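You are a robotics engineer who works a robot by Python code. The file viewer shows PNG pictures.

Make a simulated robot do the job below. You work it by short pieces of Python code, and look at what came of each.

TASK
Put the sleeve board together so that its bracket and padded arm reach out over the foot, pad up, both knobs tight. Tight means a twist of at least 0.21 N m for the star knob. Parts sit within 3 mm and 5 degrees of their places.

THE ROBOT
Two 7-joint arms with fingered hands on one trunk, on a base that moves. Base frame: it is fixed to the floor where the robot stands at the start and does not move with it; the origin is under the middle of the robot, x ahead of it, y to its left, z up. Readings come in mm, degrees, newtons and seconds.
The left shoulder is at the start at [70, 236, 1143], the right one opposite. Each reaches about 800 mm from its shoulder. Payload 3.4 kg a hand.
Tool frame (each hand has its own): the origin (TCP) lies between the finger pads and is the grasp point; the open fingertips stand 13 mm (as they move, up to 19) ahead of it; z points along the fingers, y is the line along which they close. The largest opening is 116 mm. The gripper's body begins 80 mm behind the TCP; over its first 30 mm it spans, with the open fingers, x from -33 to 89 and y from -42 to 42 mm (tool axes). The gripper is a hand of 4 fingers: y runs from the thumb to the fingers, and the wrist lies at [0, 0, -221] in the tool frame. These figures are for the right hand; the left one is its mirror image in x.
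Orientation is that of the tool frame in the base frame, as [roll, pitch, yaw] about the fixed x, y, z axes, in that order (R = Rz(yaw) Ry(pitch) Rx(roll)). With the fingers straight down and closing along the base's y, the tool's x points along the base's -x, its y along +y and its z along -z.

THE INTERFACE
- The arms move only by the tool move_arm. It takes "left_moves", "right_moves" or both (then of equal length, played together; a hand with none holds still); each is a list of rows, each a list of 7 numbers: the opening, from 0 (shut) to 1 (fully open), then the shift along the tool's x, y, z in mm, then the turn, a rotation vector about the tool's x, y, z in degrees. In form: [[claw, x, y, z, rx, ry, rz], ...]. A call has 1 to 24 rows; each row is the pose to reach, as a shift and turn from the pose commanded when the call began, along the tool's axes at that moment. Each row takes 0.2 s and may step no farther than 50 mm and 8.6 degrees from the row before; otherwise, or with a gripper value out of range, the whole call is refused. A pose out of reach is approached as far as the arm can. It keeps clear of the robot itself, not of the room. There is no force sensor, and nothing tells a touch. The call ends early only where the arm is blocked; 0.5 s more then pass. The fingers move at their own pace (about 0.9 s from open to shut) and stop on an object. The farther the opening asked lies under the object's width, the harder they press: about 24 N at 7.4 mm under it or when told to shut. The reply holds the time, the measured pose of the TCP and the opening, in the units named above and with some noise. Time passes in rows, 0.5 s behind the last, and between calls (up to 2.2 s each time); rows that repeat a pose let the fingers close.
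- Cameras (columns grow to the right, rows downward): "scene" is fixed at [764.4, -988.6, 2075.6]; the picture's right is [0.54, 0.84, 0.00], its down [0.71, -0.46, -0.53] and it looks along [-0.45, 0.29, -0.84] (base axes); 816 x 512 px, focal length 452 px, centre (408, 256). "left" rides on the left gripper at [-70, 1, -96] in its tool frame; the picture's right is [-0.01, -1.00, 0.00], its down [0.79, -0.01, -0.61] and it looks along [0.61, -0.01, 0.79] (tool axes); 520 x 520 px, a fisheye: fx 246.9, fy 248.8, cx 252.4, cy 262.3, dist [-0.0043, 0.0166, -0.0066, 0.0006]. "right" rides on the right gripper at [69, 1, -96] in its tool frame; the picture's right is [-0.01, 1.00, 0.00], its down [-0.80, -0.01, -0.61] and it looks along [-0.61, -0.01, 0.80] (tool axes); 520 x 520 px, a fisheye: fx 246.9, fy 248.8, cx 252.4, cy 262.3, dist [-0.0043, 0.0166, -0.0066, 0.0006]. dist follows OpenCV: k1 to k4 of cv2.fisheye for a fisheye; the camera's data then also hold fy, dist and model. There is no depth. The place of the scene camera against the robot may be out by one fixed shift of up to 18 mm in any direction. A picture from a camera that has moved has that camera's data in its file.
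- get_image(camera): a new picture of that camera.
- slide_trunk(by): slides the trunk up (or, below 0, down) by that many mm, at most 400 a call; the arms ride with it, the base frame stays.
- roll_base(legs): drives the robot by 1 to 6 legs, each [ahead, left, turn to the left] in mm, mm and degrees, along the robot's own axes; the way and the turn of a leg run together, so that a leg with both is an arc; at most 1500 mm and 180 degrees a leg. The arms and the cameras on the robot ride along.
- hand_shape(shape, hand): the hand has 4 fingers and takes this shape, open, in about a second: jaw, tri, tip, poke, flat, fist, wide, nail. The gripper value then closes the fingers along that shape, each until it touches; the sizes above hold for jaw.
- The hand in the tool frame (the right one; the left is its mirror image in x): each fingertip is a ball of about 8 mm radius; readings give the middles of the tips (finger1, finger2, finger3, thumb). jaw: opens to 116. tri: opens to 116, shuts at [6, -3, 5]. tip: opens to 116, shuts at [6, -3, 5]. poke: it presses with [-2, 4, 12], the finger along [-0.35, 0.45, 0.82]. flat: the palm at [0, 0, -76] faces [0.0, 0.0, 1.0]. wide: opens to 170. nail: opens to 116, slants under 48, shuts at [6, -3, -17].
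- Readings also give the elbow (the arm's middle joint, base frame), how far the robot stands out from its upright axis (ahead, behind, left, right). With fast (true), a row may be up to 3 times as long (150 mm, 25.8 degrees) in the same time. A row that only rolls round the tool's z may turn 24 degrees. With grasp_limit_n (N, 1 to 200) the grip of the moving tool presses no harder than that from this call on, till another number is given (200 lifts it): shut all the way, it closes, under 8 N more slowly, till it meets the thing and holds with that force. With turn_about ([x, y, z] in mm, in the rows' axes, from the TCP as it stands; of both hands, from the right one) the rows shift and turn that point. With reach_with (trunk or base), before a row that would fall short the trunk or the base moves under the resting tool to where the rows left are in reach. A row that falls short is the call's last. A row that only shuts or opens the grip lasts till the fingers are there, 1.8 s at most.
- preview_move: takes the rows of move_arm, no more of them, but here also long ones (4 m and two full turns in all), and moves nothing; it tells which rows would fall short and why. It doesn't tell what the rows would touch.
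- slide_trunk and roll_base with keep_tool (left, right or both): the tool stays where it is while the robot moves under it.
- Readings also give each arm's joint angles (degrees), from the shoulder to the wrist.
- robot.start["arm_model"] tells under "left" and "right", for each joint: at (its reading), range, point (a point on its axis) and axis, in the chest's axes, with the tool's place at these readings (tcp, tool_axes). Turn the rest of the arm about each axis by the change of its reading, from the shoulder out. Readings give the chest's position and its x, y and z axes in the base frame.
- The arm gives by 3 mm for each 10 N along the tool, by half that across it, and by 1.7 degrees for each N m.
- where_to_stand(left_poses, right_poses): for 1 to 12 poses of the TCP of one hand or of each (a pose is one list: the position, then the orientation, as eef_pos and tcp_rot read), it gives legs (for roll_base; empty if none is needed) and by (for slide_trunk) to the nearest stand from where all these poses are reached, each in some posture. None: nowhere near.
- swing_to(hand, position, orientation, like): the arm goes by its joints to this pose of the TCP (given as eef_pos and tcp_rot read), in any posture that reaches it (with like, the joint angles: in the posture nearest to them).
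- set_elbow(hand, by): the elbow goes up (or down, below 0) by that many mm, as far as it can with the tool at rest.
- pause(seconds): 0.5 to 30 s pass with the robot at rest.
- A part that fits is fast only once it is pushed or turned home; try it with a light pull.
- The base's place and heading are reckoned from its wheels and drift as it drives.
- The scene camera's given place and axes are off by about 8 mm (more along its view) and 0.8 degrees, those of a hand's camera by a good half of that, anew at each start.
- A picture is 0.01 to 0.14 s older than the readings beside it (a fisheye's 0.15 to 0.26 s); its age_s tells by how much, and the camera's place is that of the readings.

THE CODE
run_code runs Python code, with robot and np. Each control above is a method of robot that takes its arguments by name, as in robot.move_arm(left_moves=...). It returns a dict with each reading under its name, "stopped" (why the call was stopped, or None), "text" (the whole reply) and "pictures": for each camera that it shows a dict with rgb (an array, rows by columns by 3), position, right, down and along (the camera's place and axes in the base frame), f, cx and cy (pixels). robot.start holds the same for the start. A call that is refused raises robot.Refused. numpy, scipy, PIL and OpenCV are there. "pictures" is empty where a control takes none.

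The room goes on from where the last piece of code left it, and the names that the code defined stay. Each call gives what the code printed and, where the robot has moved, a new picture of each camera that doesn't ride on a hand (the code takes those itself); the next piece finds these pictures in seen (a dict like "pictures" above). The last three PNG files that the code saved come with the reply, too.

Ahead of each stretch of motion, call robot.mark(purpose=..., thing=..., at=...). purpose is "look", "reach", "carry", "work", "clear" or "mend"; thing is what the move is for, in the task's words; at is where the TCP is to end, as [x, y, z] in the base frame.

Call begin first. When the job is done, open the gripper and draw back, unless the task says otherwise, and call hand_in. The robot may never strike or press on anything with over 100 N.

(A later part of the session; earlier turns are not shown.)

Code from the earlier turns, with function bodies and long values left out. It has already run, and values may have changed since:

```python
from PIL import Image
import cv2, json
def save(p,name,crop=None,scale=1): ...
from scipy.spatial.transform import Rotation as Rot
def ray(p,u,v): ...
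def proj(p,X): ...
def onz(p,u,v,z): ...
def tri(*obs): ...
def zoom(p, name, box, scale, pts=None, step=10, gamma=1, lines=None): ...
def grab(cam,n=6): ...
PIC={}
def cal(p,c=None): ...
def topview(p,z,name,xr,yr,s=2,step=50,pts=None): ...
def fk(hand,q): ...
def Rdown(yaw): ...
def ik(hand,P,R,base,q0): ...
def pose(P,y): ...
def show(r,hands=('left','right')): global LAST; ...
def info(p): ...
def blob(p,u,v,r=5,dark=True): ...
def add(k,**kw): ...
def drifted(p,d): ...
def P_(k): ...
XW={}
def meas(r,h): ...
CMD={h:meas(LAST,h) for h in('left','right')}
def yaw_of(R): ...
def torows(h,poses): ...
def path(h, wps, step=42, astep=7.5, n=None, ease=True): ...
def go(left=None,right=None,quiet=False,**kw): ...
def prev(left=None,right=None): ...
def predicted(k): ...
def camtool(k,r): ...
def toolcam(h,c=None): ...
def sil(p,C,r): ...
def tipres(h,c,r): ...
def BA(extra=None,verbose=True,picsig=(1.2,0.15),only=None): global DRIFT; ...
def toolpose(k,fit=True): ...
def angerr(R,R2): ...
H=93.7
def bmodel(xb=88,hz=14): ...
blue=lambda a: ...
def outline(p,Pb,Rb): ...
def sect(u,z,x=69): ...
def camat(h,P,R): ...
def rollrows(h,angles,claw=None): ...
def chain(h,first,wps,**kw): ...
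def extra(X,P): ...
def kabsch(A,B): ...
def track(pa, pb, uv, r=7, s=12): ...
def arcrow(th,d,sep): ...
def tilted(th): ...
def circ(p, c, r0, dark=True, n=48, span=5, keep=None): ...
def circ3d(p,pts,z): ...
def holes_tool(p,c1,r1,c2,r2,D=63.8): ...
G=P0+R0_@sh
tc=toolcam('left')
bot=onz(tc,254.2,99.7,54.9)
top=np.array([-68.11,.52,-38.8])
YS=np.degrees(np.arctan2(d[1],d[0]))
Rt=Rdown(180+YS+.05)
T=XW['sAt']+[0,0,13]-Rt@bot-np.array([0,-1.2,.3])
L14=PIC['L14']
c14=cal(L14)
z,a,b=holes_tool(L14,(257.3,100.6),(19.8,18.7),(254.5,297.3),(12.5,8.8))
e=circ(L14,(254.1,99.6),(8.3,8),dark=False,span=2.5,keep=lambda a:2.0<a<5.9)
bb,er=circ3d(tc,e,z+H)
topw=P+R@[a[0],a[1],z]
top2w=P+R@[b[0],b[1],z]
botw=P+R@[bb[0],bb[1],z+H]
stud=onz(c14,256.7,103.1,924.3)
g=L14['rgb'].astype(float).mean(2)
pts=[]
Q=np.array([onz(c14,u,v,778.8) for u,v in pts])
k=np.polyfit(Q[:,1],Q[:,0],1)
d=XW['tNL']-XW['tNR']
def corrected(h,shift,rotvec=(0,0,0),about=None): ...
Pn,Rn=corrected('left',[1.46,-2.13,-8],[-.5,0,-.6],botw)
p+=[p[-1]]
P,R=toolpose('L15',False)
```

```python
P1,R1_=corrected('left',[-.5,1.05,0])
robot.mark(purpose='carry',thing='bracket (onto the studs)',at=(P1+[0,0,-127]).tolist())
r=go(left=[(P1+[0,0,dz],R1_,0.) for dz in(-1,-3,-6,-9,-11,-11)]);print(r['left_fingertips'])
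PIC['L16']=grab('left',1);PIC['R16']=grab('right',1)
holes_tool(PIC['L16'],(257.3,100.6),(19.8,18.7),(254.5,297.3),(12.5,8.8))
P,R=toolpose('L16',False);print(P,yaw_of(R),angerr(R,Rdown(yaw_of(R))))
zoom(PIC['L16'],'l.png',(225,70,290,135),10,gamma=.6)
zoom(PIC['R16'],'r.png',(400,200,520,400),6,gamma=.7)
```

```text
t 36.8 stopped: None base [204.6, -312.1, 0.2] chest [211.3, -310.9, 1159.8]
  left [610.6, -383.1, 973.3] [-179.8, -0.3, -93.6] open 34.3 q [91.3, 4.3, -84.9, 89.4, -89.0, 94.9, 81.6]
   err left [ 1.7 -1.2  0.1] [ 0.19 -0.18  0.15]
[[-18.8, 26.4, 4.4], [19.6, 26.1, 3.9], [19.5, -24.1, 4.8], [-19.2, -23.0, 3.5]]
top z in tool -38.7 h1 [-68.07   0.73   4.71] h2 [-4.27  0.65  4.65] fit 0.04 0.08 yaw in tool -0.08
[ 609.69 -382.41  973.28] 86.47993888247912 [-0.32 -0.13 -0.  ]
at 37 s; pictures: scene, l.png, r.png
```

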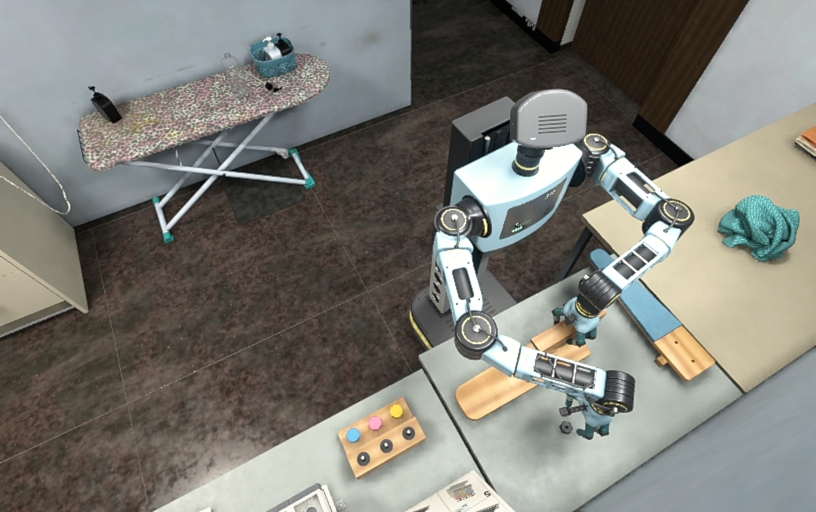

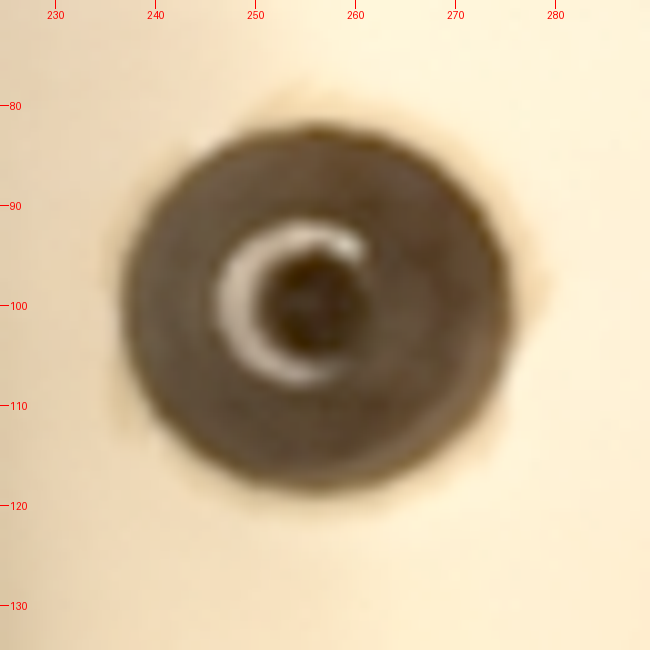

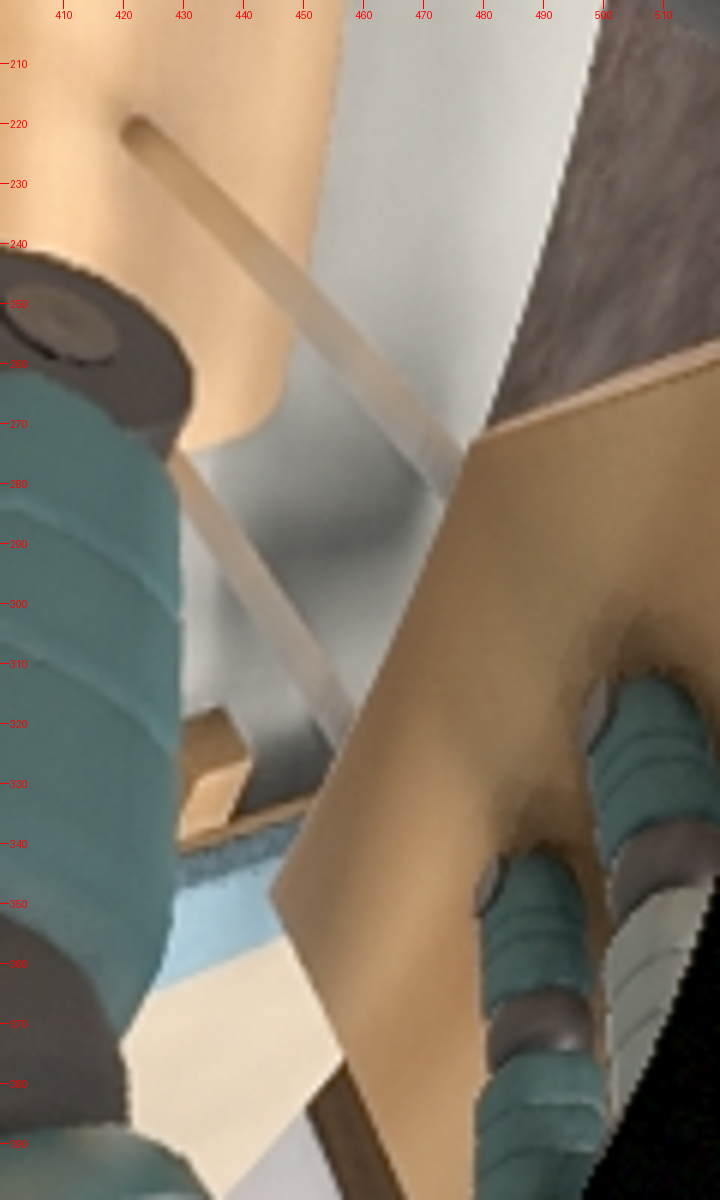

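```python
P1,R1_=corrected('left',[.5,0,0])
r=go(left=[(P1+[0,0,dz],R1_,0.) for dz in(-4,-12,-22,-32,-42,-50,-54,-54)]);print(r['left_fingertips'])
PIC['L17']=grab('left',1);PIC['R17']=grab('right',1)
holes_tool(PIC['L17'],(257.3,100.6),(19.8,18.7),(254.5,297.3),(12.5,8.8))
P,R=toolpose('L17',False);print(P,yaw_of(R),angerr(R,Rdown(yaw_of(R))))
zoom(PIC['L17'],'l.png',(225,70,290,135),10,gamma=.6)
zoom(PIC['R17'],'r.png',(400,200,520,400),6,gamma=.7)
```

```text
t 38.5 stopped: None base [204.6, -312.1, 0.2] chest [211.2, -310.9, 1159.8]
  left [611.0, -383.5, 919.9] [-179.9, -0.3, -93.6] open 34.3 q [86.6, 4.4, -89.6, 89.3, -93.6, 89.7, 81.2]
   err left [ 1.6 -1.6  0.7] [ 0.19 -0.08  0.15]
[[-18.8, 26.4, 4.4], [19.6, 26.1, 3.9], [19.5, -24.1, 4.8], [-19.2, -23.0, 3.5]]
top z in tool -38.7 h1 [-68.1    0.69   4.7 ] h2 [-4.3   0.63  4.65] fit 0.04 0.08 yaw in tool -0.05
[ 610.3  -382.5   918.95] 86.53140391434437 [-0.37  0.08  0.  ]
at 39 s; pictures: scene, l.png, r.png
```

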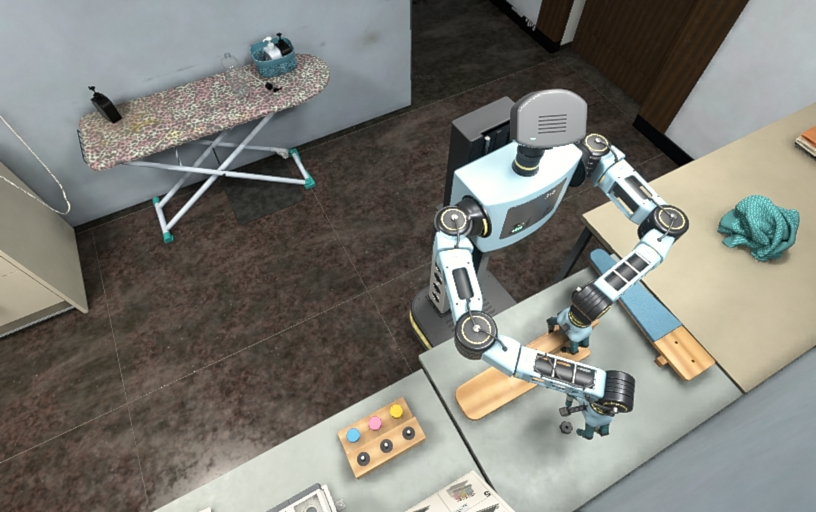

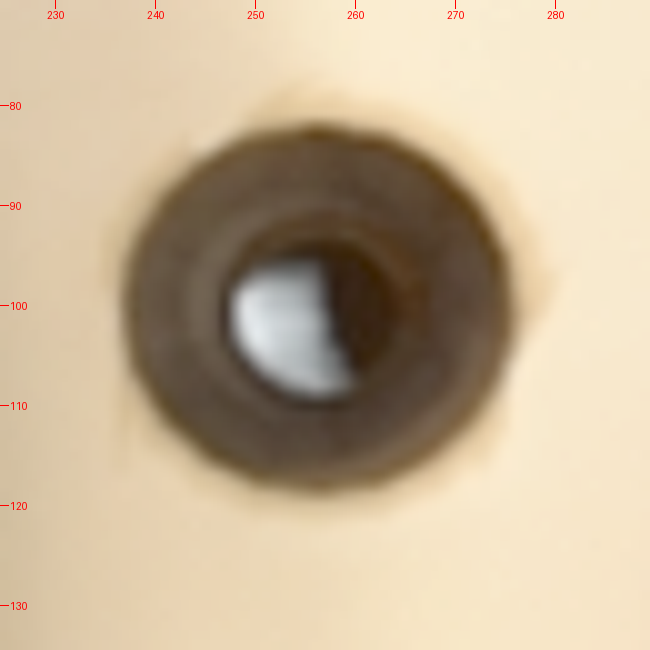

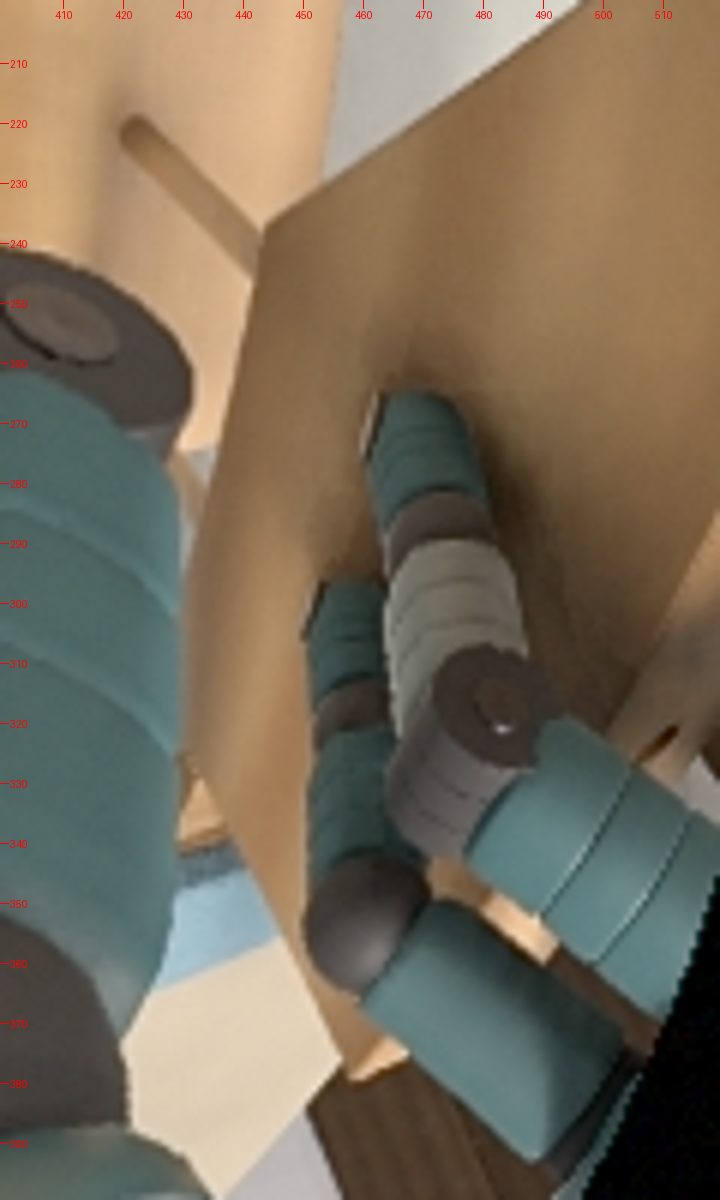

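```python
P1,R1_=corrected('left',[.1,-.2,0])
r=go(left=[(P1+[0,0,dz],R1_,0.) for dz in(-6,-18,-31,-43,-53,-59,-62.5,-63.5,-63.5)]);print(r['left_fingertips'])
PIC['L18']=grab('left',1);PIC['R18']=grab('right',1)
P,R=toolpose('L18',False);print(P,yaw_of(R),angerr(R,Rdown(yaw_of(R))))
save(PIC['L18'],'l.png',None,2)
zoom(PIC['R18'],'r.png',(380,140,520,340),6,gamma=.7)
```

```text
t 40.4 stopped: None base [204.6, -312.1, 0.2] chest [210.9, -310.9, 1159.9]
  left [610.3, -382.5, 857.2] [-179.9, -0.3, -93.6] open 34.3 q [81.1, 3.9, -94.9, 87.1, -98.8, 83.8, 80.5]
   err left [ 0.8 -0.4  1.5] [ 0.19 -0.08  0.15]
[[-19.0, 26.2, 4.0], [19.6, 26.1, 3.9], [19.5, -24.1, 4.8], [-19.2, -23.0, 3.5]]
[ 609.96 -382.24  855.93] 86.55669521646797 [-0.27  0.01 -0.  ]
at 40 s; pictures: scene, l.png, r.png
```

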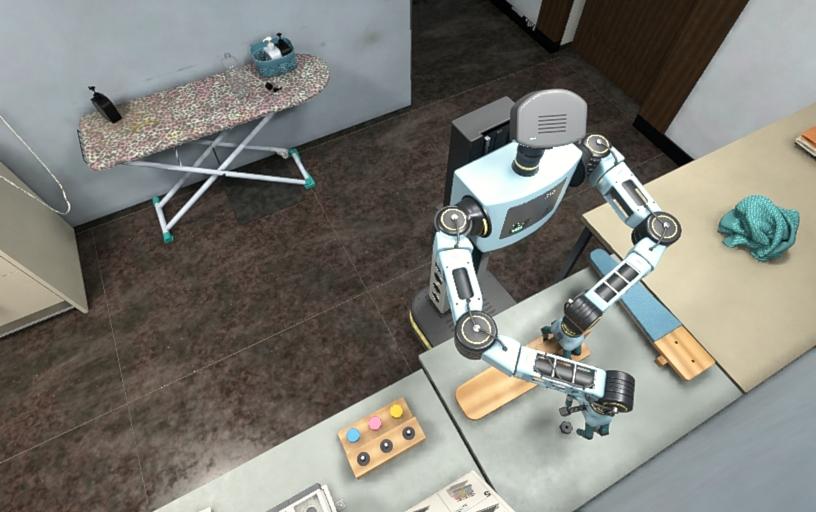

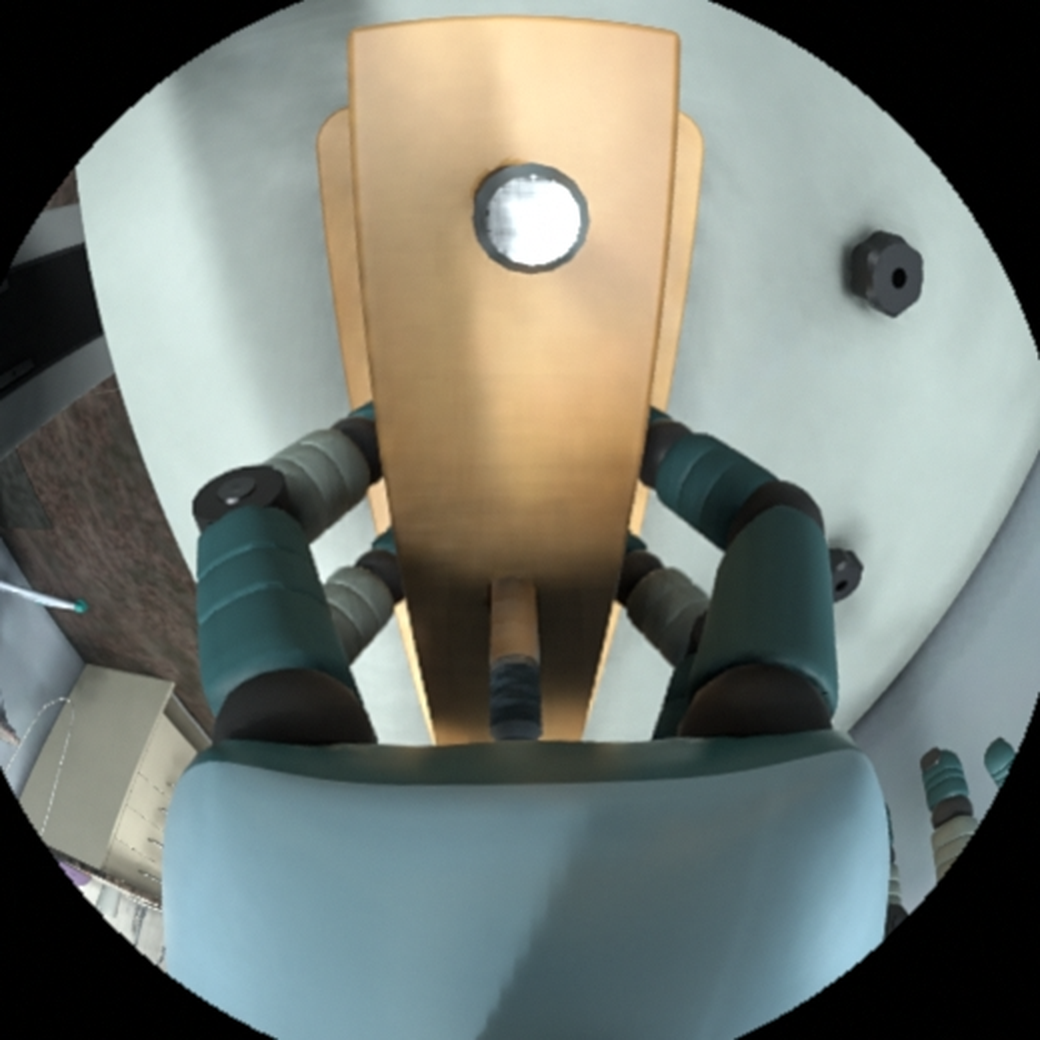

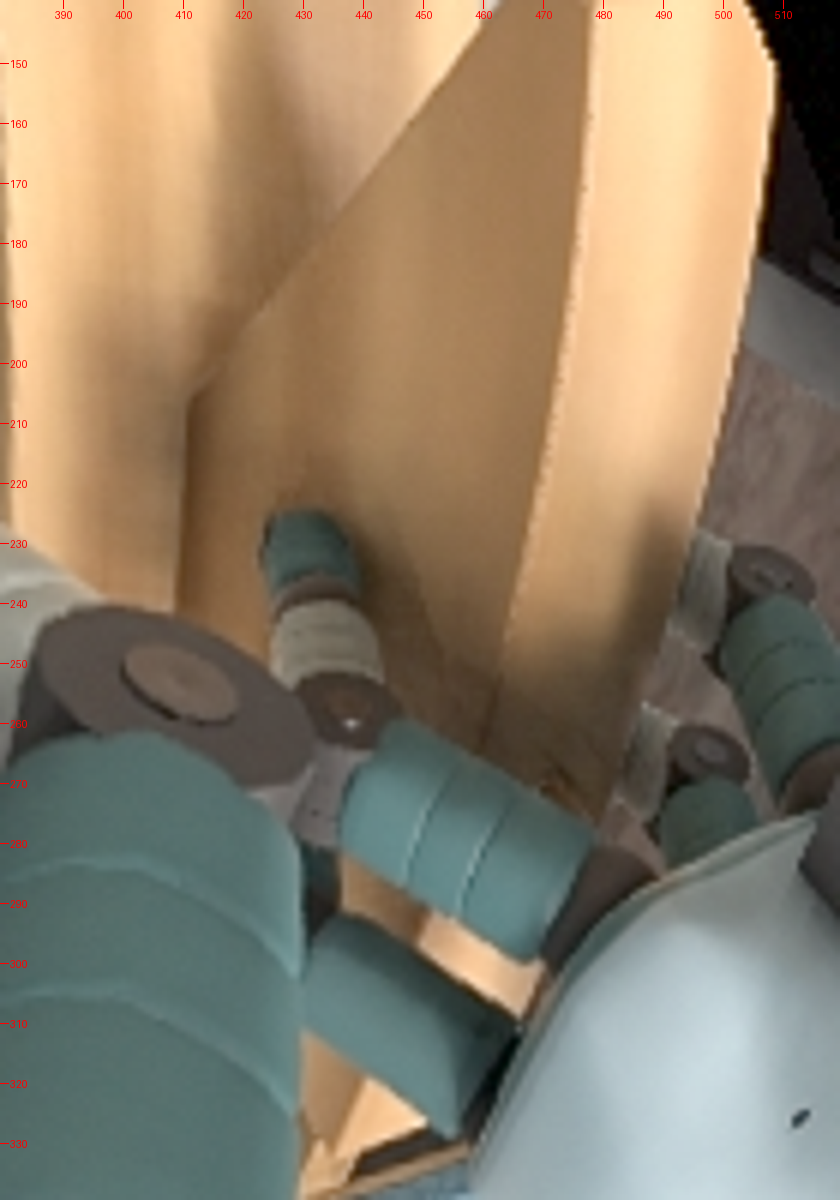

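```python
P1,R1_=CMD['left']
robot.mark(purpose='clear',thing='bracket',at=(P1+[0,0,105]).tolist())
r=go(left=[(P1,R1_,.5)]+[(P1+[0,0,dz],R1_,c) for dz,c in((12,.6),(45,.7),(80,.8),(100,.9),(105,1),(105,1))])
PIC['L19']=grab('left',1);PIC['R19']=grab('right',1);PIC['S19']=grab('scene',1)
P,R=toolpose('L19',False);print(P,yaw_of(R),angerr(R,Rdown(yaw_of(R))))
save(PIC['L19'],'l.png',None,2)
zoom(PIC['L19'],'l2.png',(205,60,305,230),7)
zoom(PIC['R19'],'r.png',(380,140,520,350),6,gamma=.7)
```

```text
t 42.9 stopped: None base [204.6, -312.1, 0.2] chest [210.6, -310.9, 1159.8]
  left [610.6, -382.5, 961.3] [-179.8, -0.3, -93.6] open 115.9 q [90.2, 4.4, -86.0, 89.4, -90.0, 93.6, 81.3]
   err left [ 1.1 -0.4  0.6] [ 0.19 -0.18  0.15]
[ 610.13 -383.4   960.23] 86.42866479869488 [-0.44  0.05  0.  ]
at 43 s; pictures: scene, l.png, l2.png, r.png
```

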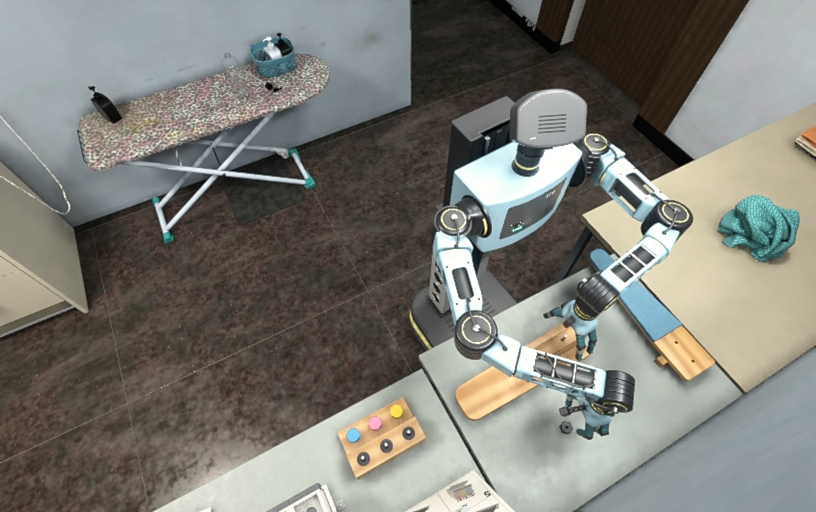

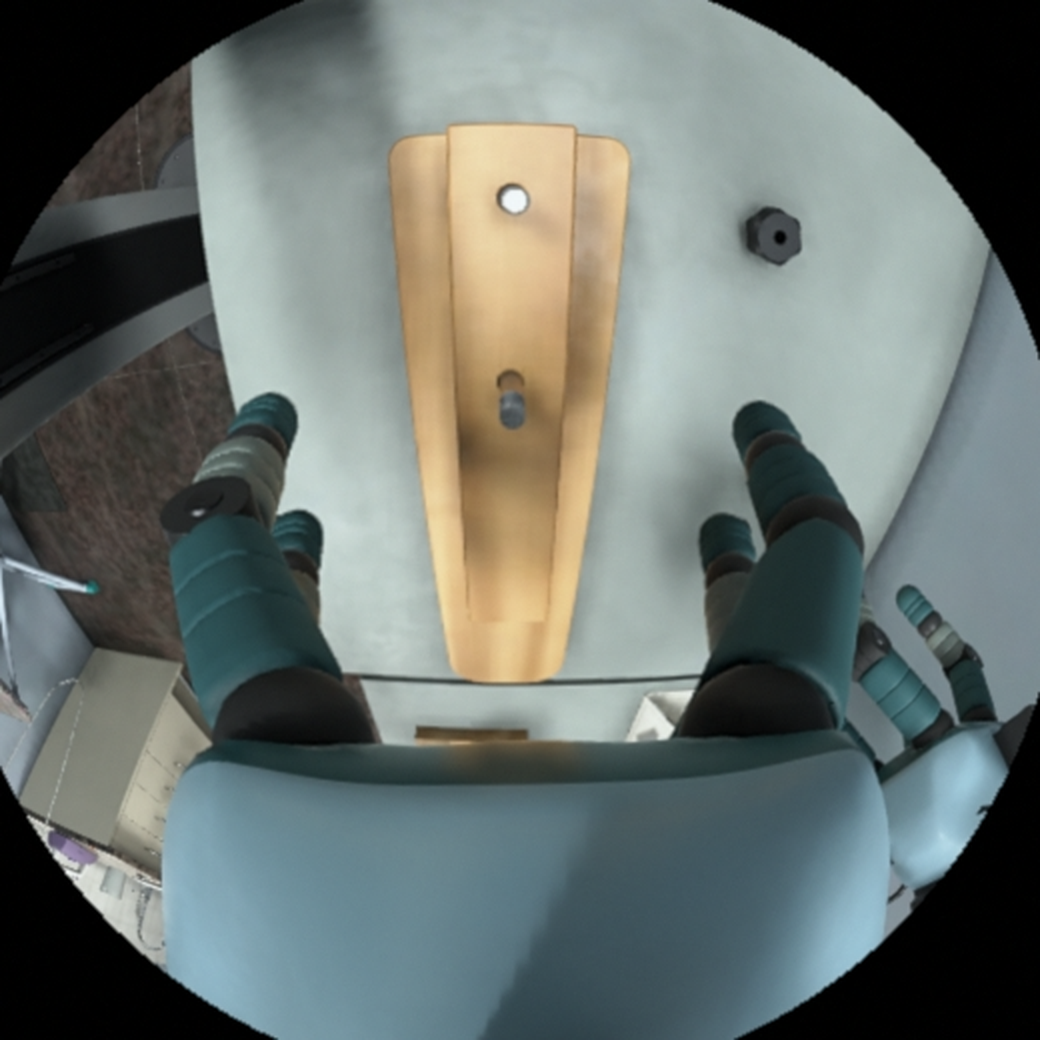

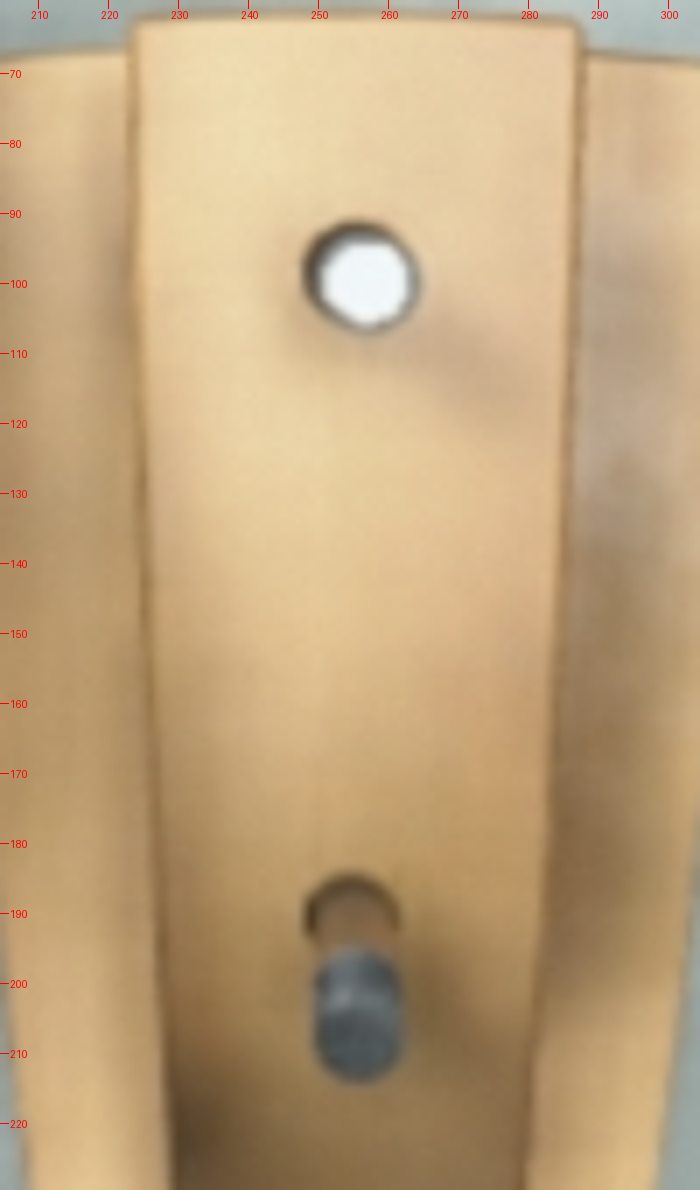

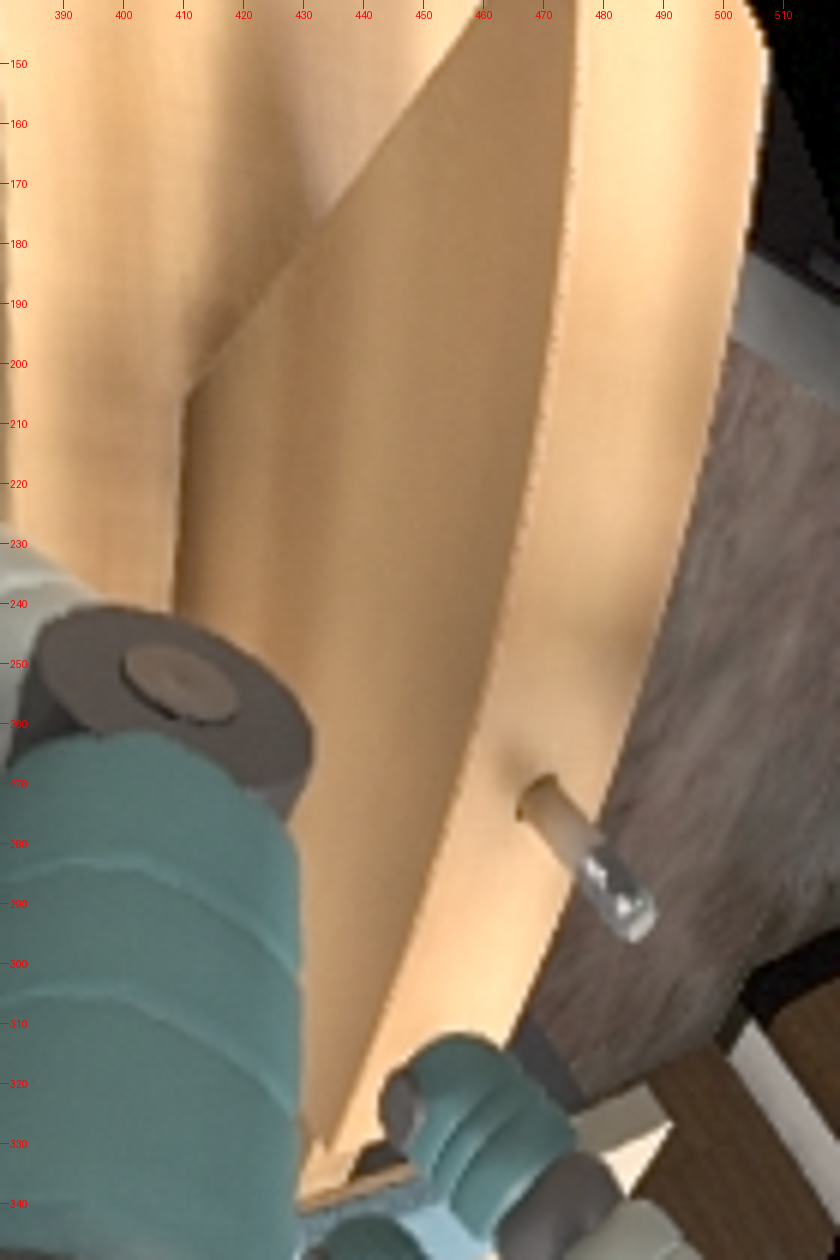

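```python
L19=PIC['L19'];c19=cal(L19)
sA=onz(c19,256.8,99.9,924.3);sB=onz(c19,255.6,208.6,924.3);print(sA,sB,np.linalg.norm(sA-sB),np.degrees(np.arctan2(*(sB-sA)[1::-1])))
def table_edge(p,vs,u0,u1):
    c=cal(p);g=p['rgb'].astype(float).mean(2);pts=[]
    for v in vs:
        row=g[v,u0:u1];d=np.gradient(cv2.GaussianBlur(row[None],(0,0),.8)[0]);i=d.argmax();w=d[max(i-2,0):i+3].clip(0);pts.append((u0+(np.arange(max(i-2,0),max(i-2,0)+len(w))*w).sum()/w.sum(),v))
    Q=np.array([onz(c,u,v,778.8) for u,v in pts]);k=np.polyfit(Q[:,1],Q[:,0],1)
    return np.degrees(np.arctan(k[0])),np.polyval(k,-350),np.abs(np.polyval(k,Q[:,1])-Q[:,0]).max()
print(table_edge(L19,range(40,195,5),85,125))
k1_19=onz(c19,*blob(L19,390,118.5,5),798.2);print('k1',k1_19,k1_19-sA)
CMD19=(CMD['left'][0].copy(),CMD['left'][1].copy())
d=XW['aB2']-XW['aA2'];d[2]=0;d/=np.linalg.norm(d);YA=np.degrees(np.arctan2(-d[1],-d[0]));print(YA)
GA=XW['aB2']+d*80;GA[2]=816.5;print(GA)
HOV=GA+[0,0,50]-[2.5,-1,0]
robot.mark(purpose='reach',thing='padded arm',at=GA.tolist())
p=path('left',[((640,-260,968),52,1),((692,-85,925),3,1),(HOV,YA,1)],step=42,astep=8);p+=[p[-1]];print(len(p))
r=go(left=p)
PIC['L20']=grab('left',1);PIC['R20']=grab('right',1)
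P,R=toolpose('L20',False);print(P,yaw_of(R),angerr(R,Rdown(yaw_of(R))))
save(PIC['L20'],'l.png',None,2)
zoom(PIC['R20'],'r.png',(380,200,520,360),6,gamma=.7)
```

```text
[ 615.05 -315.58  924.3 ] [ 611.05 -379.6   924.3 ] 64.1418362182434 -93.57394678679438
(4.628084252462617, 427.6870977364107, 0.5121374897552187)
k1 [ 763.13 -328.42  798.2 ] [ 148.08  -12.84 -126.1 ]
-3.725785685212985
[703.3  -58.59 816.5 ]
14
t 46.6 stopped: None base [204.6, -312.1, 0.2] chest [210.6, -310.4, 1160.0]
  left [702.1, -58.5, 866.8] [179.9, 0.1, 176.3] open 115.9 q [79.0, 53.2, -88.0, 96.4, -97.5, 83.8, -50.4]
   err left [ 1.3 -0.9  0.3] [ 0.09 -0.11  0.03]
[701.61 -58.89 866.35] -3.741423053315017 [-0.05 -0.04  0.  ]
at 47 s; pictures: scene, l.png, r.png
```

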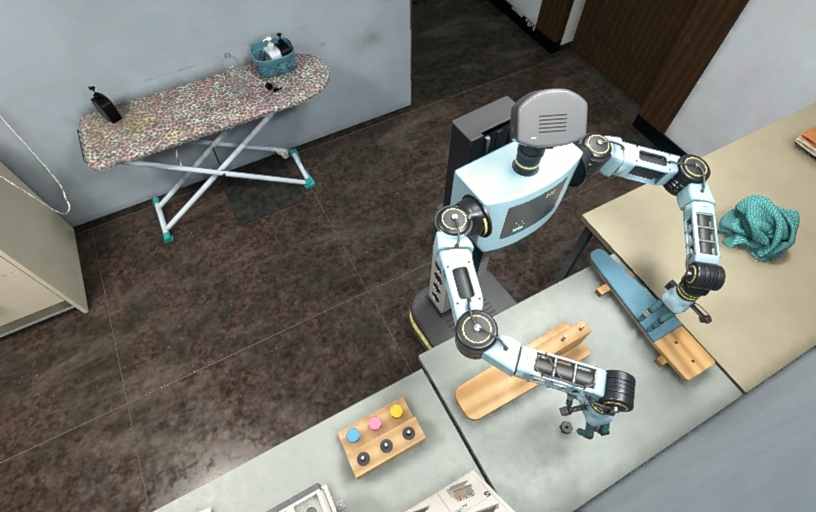

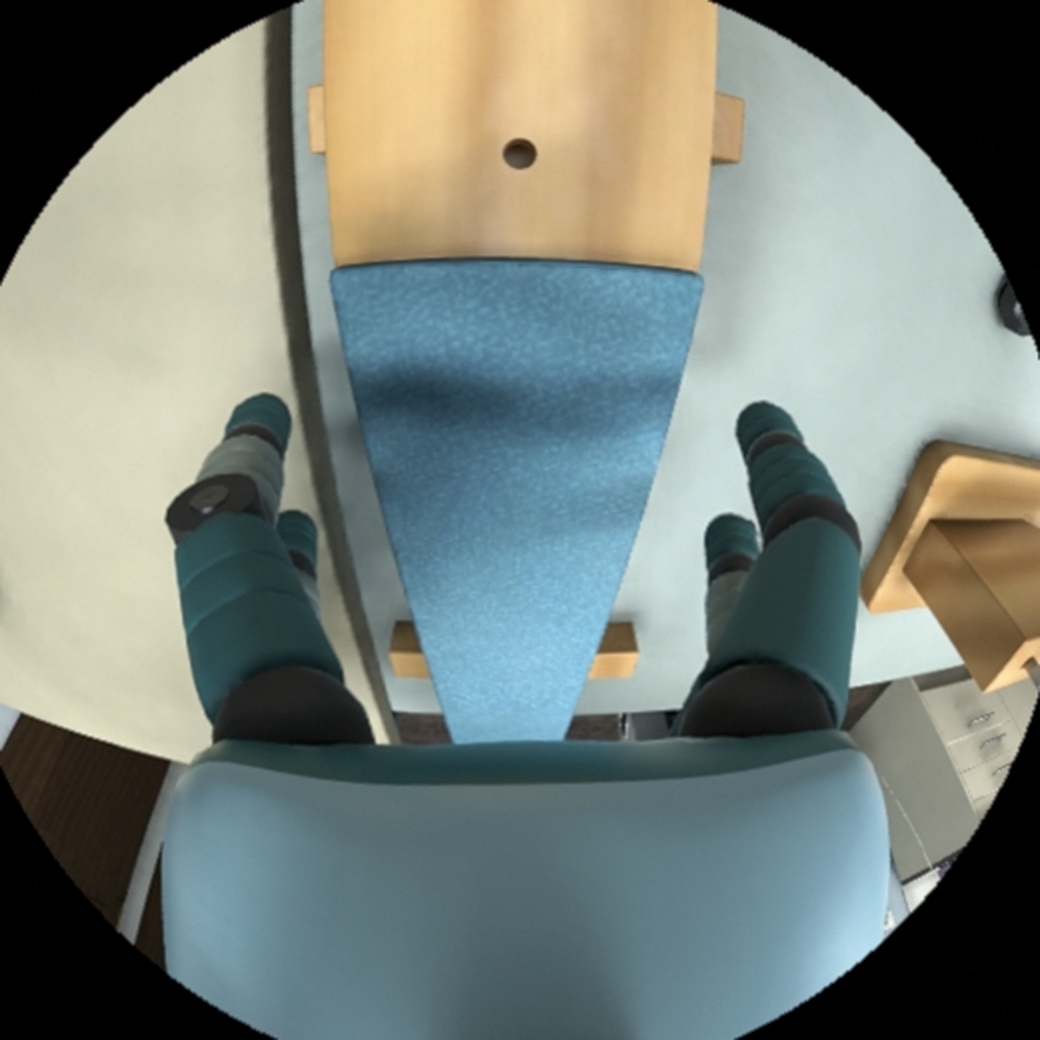

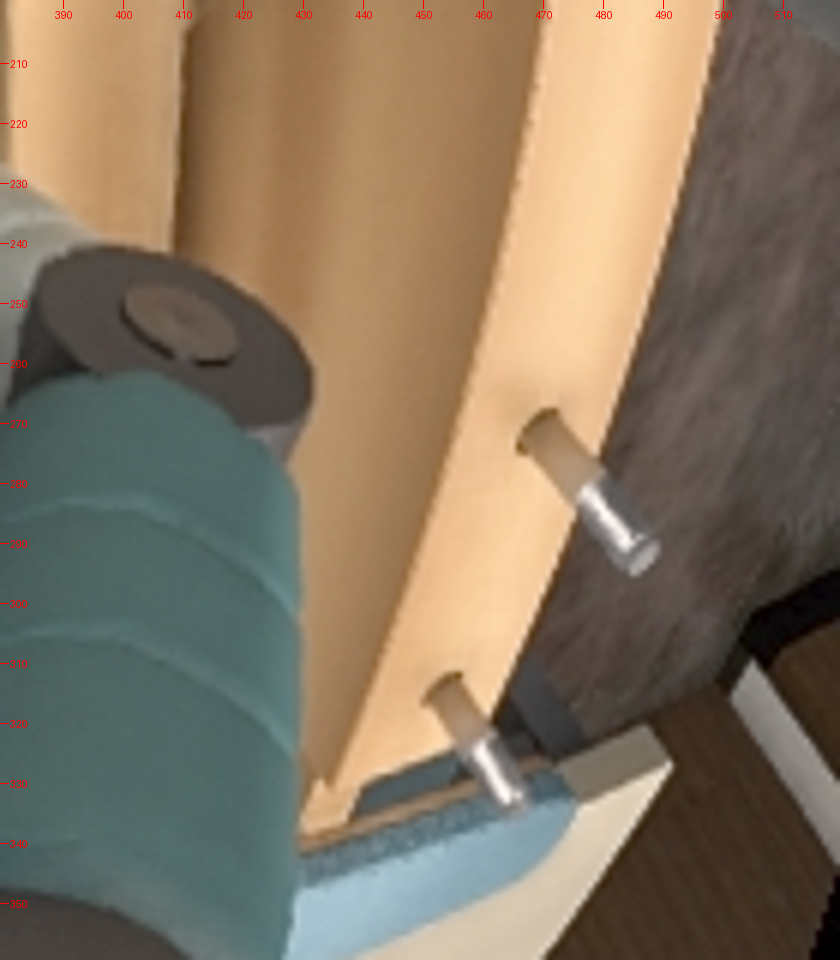

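```python
L20=PIC['L20'];tc=toolcam('left')
e=circ(L20,(259.5,76.5),(8.5,8),span=3);hb,er=circ3d(tc,e,866.35-819.5);print('hole B',hb,er)
def pad_edges(p,vs,z,u0=120,u1=400,cam=None):
    a=p['rgb'].astype(float);s=a[...,2]-a[...,0];cam=cam or toolcam(p['cam']);out=[]
    for v in vs:
        row=s[v,u0:u1];m=np.where(row>28)[0]
        mid=256-u0;i=mid
        while row[i]>22:i-=1
        j=mid
        while row[j]>22:j+=1
        l=u0+i+(22-row[i])/(row[i+1]-row[i]);r_=u0+j-(22-row[j])/(row[j-1]-row[j])
        out.append((onz(cam,l,v,z)[:2],onz(cam,r_,v,z)[:2]))
    return np.array(out)
E=pad_edges(L20,range(150,365,15),866.35-824)
print(np.c_[E[:,0],E[:,1]].round(1))
kl=np.polyfit(E[:,0,0],E[:,0,1],1);kr=np.polyfit(E[:,1,0],E[:,1,1],1)
print('centre line',(kl+kr)/2,np.degrees((kl+kr)[0]/2),'half width',(kl-kr)/2,'at hole',np.polyval((kl+kr)/2,hb[0]))
def onx(p,u,v,x):
    o,d=ray(p,u,v);return o+d*(x-o[0])/d[0]
print('finger',onx(tc,130,210,-19),onx(tc,125.5,229,-19),onx(tc,381,214,-19),onx(tc,388,232,-19),onx(tc,407,270,-19))
```

```text
hole B [-82.23  -2.26   4.58] 0.057012150324413
[[-41.5  53.3 -42.8 -57.8]
 [-31.9  52.6 -33.1 -56.8]
 [-22.   51.9 -23.1 -56. ]
 [-11.7  50.5 -12.7 -54.9]
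 [ -1.   49.9  -1.8 -54.1]
 [ 10.2  49.3   9.6 -53.2]
 [ 22.3  47.8  21.7 -52.2]
 [ 35.2  47.2  34.7 -50.9]
 [ 49.2  46.1  48.9 -49.9]
 [ 64.7  44.9  64.4 -48.9]
 [ 81.9  43.6  81.7 -46.9]
 [101.3  41.2 101.1 -44.2]
 [123.5  38.7 123.4 -41.2]
 [149.8  38.7 149.7 -41.4]
 [181.   35.5 180.9 -37.9]]
centre line [ 0.   -2.04] 0.2703623668044619 half width [-0.09 51.94] at hole -2.4247347689229155
finger [-19.    65.16   7.07] [-19.    58.23 -13.08] [-19.   -65.02   3.97] [-19.   -59.77 -14.49] [-19.   -54.92 -41.45]
at 47 s; pictures: none, as the robot has not moved
```

```python
P0,R0_=CMD['left']
GA=P0+R0_@np.array([5.8,-2.0,47.9]);RA=R0_@Rot.from_euler('z',.25,degrees=True).as_matrix();print(GA)
robot.mark(purpose='reach',thing='padded arm',at=GA.tolist())
r=go(left=[(GA+[0,0,dz],RA,1.) for dz in(36,20,8,1.5,0)]+[(GA,RA,0.)],grasp_limit_n=20);print(r['left_fingertips'])
PIC['L21']=grab('left',1)
robot.mark(purpose='carry',thing='padded arm',at=[605,-466,948])
r=go(left=[(GA+[0,0,dz],RA,0.) for dz in(2,6,10,12,12)]);print(r['left_fingertips'])
PIC['L22']=grab('left',1)
Image.fromarray(np.hstack([PIC['L21']['rgb'],PIC['L22']['rgb']])).resize((1560,780)).save('l.png')
```

```text
[694.88 -59.21 818.6 ]
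t 49.2 stopped: None base [204.6, -312.1, 0.2] chest [210.4, -310.2, 1160.0]
  left [697.0, -60.2, 819.0] [179.9, 0.2, 176.3] open 105.0 q [74.3, 52.1, -90.0, 94.9, -101.1, 78.2, -49.9]
   err left [ 2.1 -1.   0.4] [ 0.09 -0.21  0.28]
[[-19.3, 67.3, 3.9], [19.0, 63.7, 5.3], [18.7, -53.3, 5.2], [-17.7, -59.1, 5.1]]
t 50.7 stopped: None base [204.6, -312.1, 0.2] chest [211.1, -310.0, 1160.0]
  left [697.3, -58.9, 832.2] [179.8, 0.1, 176.3] open 101.6 q [75.4, 52.9, -89.4, 96.1, -100.4, 79.9, -49.7]
   err left [2.4 0.3 1.6] [ 0.19 -0.11  0.28]
[[-19.1, 63.2, 5.4], [19.1, 59.2, 6.4], [18.9, -52.1, 5.1], [-17.9, -56.1, 5.3]]
at 51 s; pictures: scene, l.png
```

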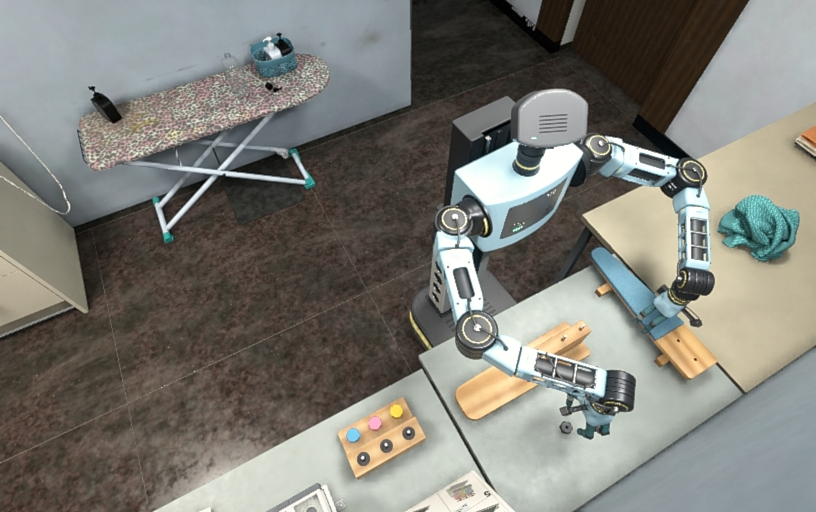

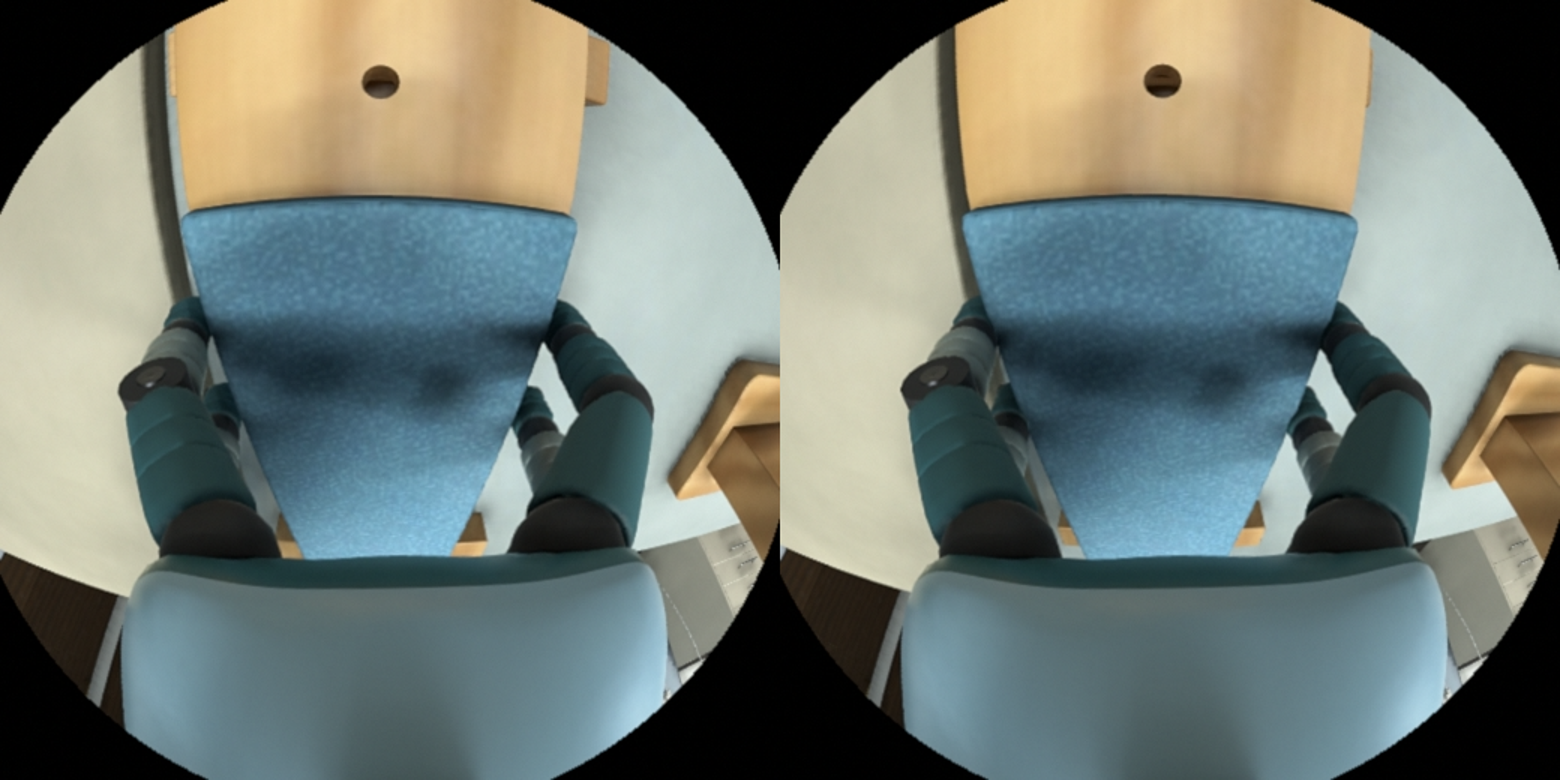

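```python
def edge_pts(p,side,vs,kind):
    a=cv2.GaussianBlur(p['rgb'].astype(np.float32),(0,0),.7);s=a[...,2]-a[...,0]
    if kind=='wood': s=-s
    out=[]
    for v in vs:
        row=s[v];st=-1 if side=='L' else 1;i=256+st*25
        base=np.median(row[236:276])
        thr=base*.55 if kind=='pad' else None
        if kind=='wood':
            g=a[v].mean(1);j=i
            while 5<j<514 and row[j]>base*.35 and g[j]>g[236:276].mean()*.55:j+=st
            d=np.abs(np.gradient(a[v,:,0]));w=np.arange(j-3,j+4);k=w[d[w].argmax()];ww=np.arange(k-1,k+2);out.append(((ww*d[ww]).sum()/d[ww].sum(),v))
        else:
            while row[i]>thr:i+=st
            out.append((i-st*(thr-row[i])/(row[i-st]-row[i]),v))
    return np.array(out)
def board_feats(p,hc,hr,vw,vp):
    F=dict(hole=circ(p,hc,hr,span=3))
    for s_ in 'LR':
        F['w'+s_]=edge_pts(p,s_,vw,'wood');F['p'+s_]=edge_pts(p,s_,vp,'pad')
    a=cv2.GaussianBlur(p['rgb'].astype(np.float32),(0,0),.7);pts=[]
    for u in range(int(F['pL'][0,0])+12,int(F['pR'][0,0])-10,12):
        d=-np.gradient(a[110:160,u,0]);k=d.argmax();ww=np.arange(k-1,k+2);pts.append((u,110+(ww*d[ww]).sum()/d[ww].sum()))
    F['seam']=np.array(pts);return F
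vp2=list(range(156,192,6))+list(range(300,366,6))
F20=board_feats(L20,(259.5,76.5),(8.5,8),list(range(8,38,6))+list(range(88,126,6)),range(146,366,10))
F21=board_feats(PIC['L21'],(253.5,54.5),(12.8,11.5),range(76,130,6),vp2)
F22=board_feats(PIC['L22'],(254.8,54),(12.8,11.5),range(62,130,6),vp2)
zoom(PIC['L22'],'l.png',(90,0,420,380),3,pts=np.vstack(list(F22.values())),step=20)
zoom(PIC['L20'],'l2.png',(90,0,420,380),3,pts=np.vstack(list(F20.values())),step=20)
```

```text
at 51 s; pictures: l.png, l2.png
```

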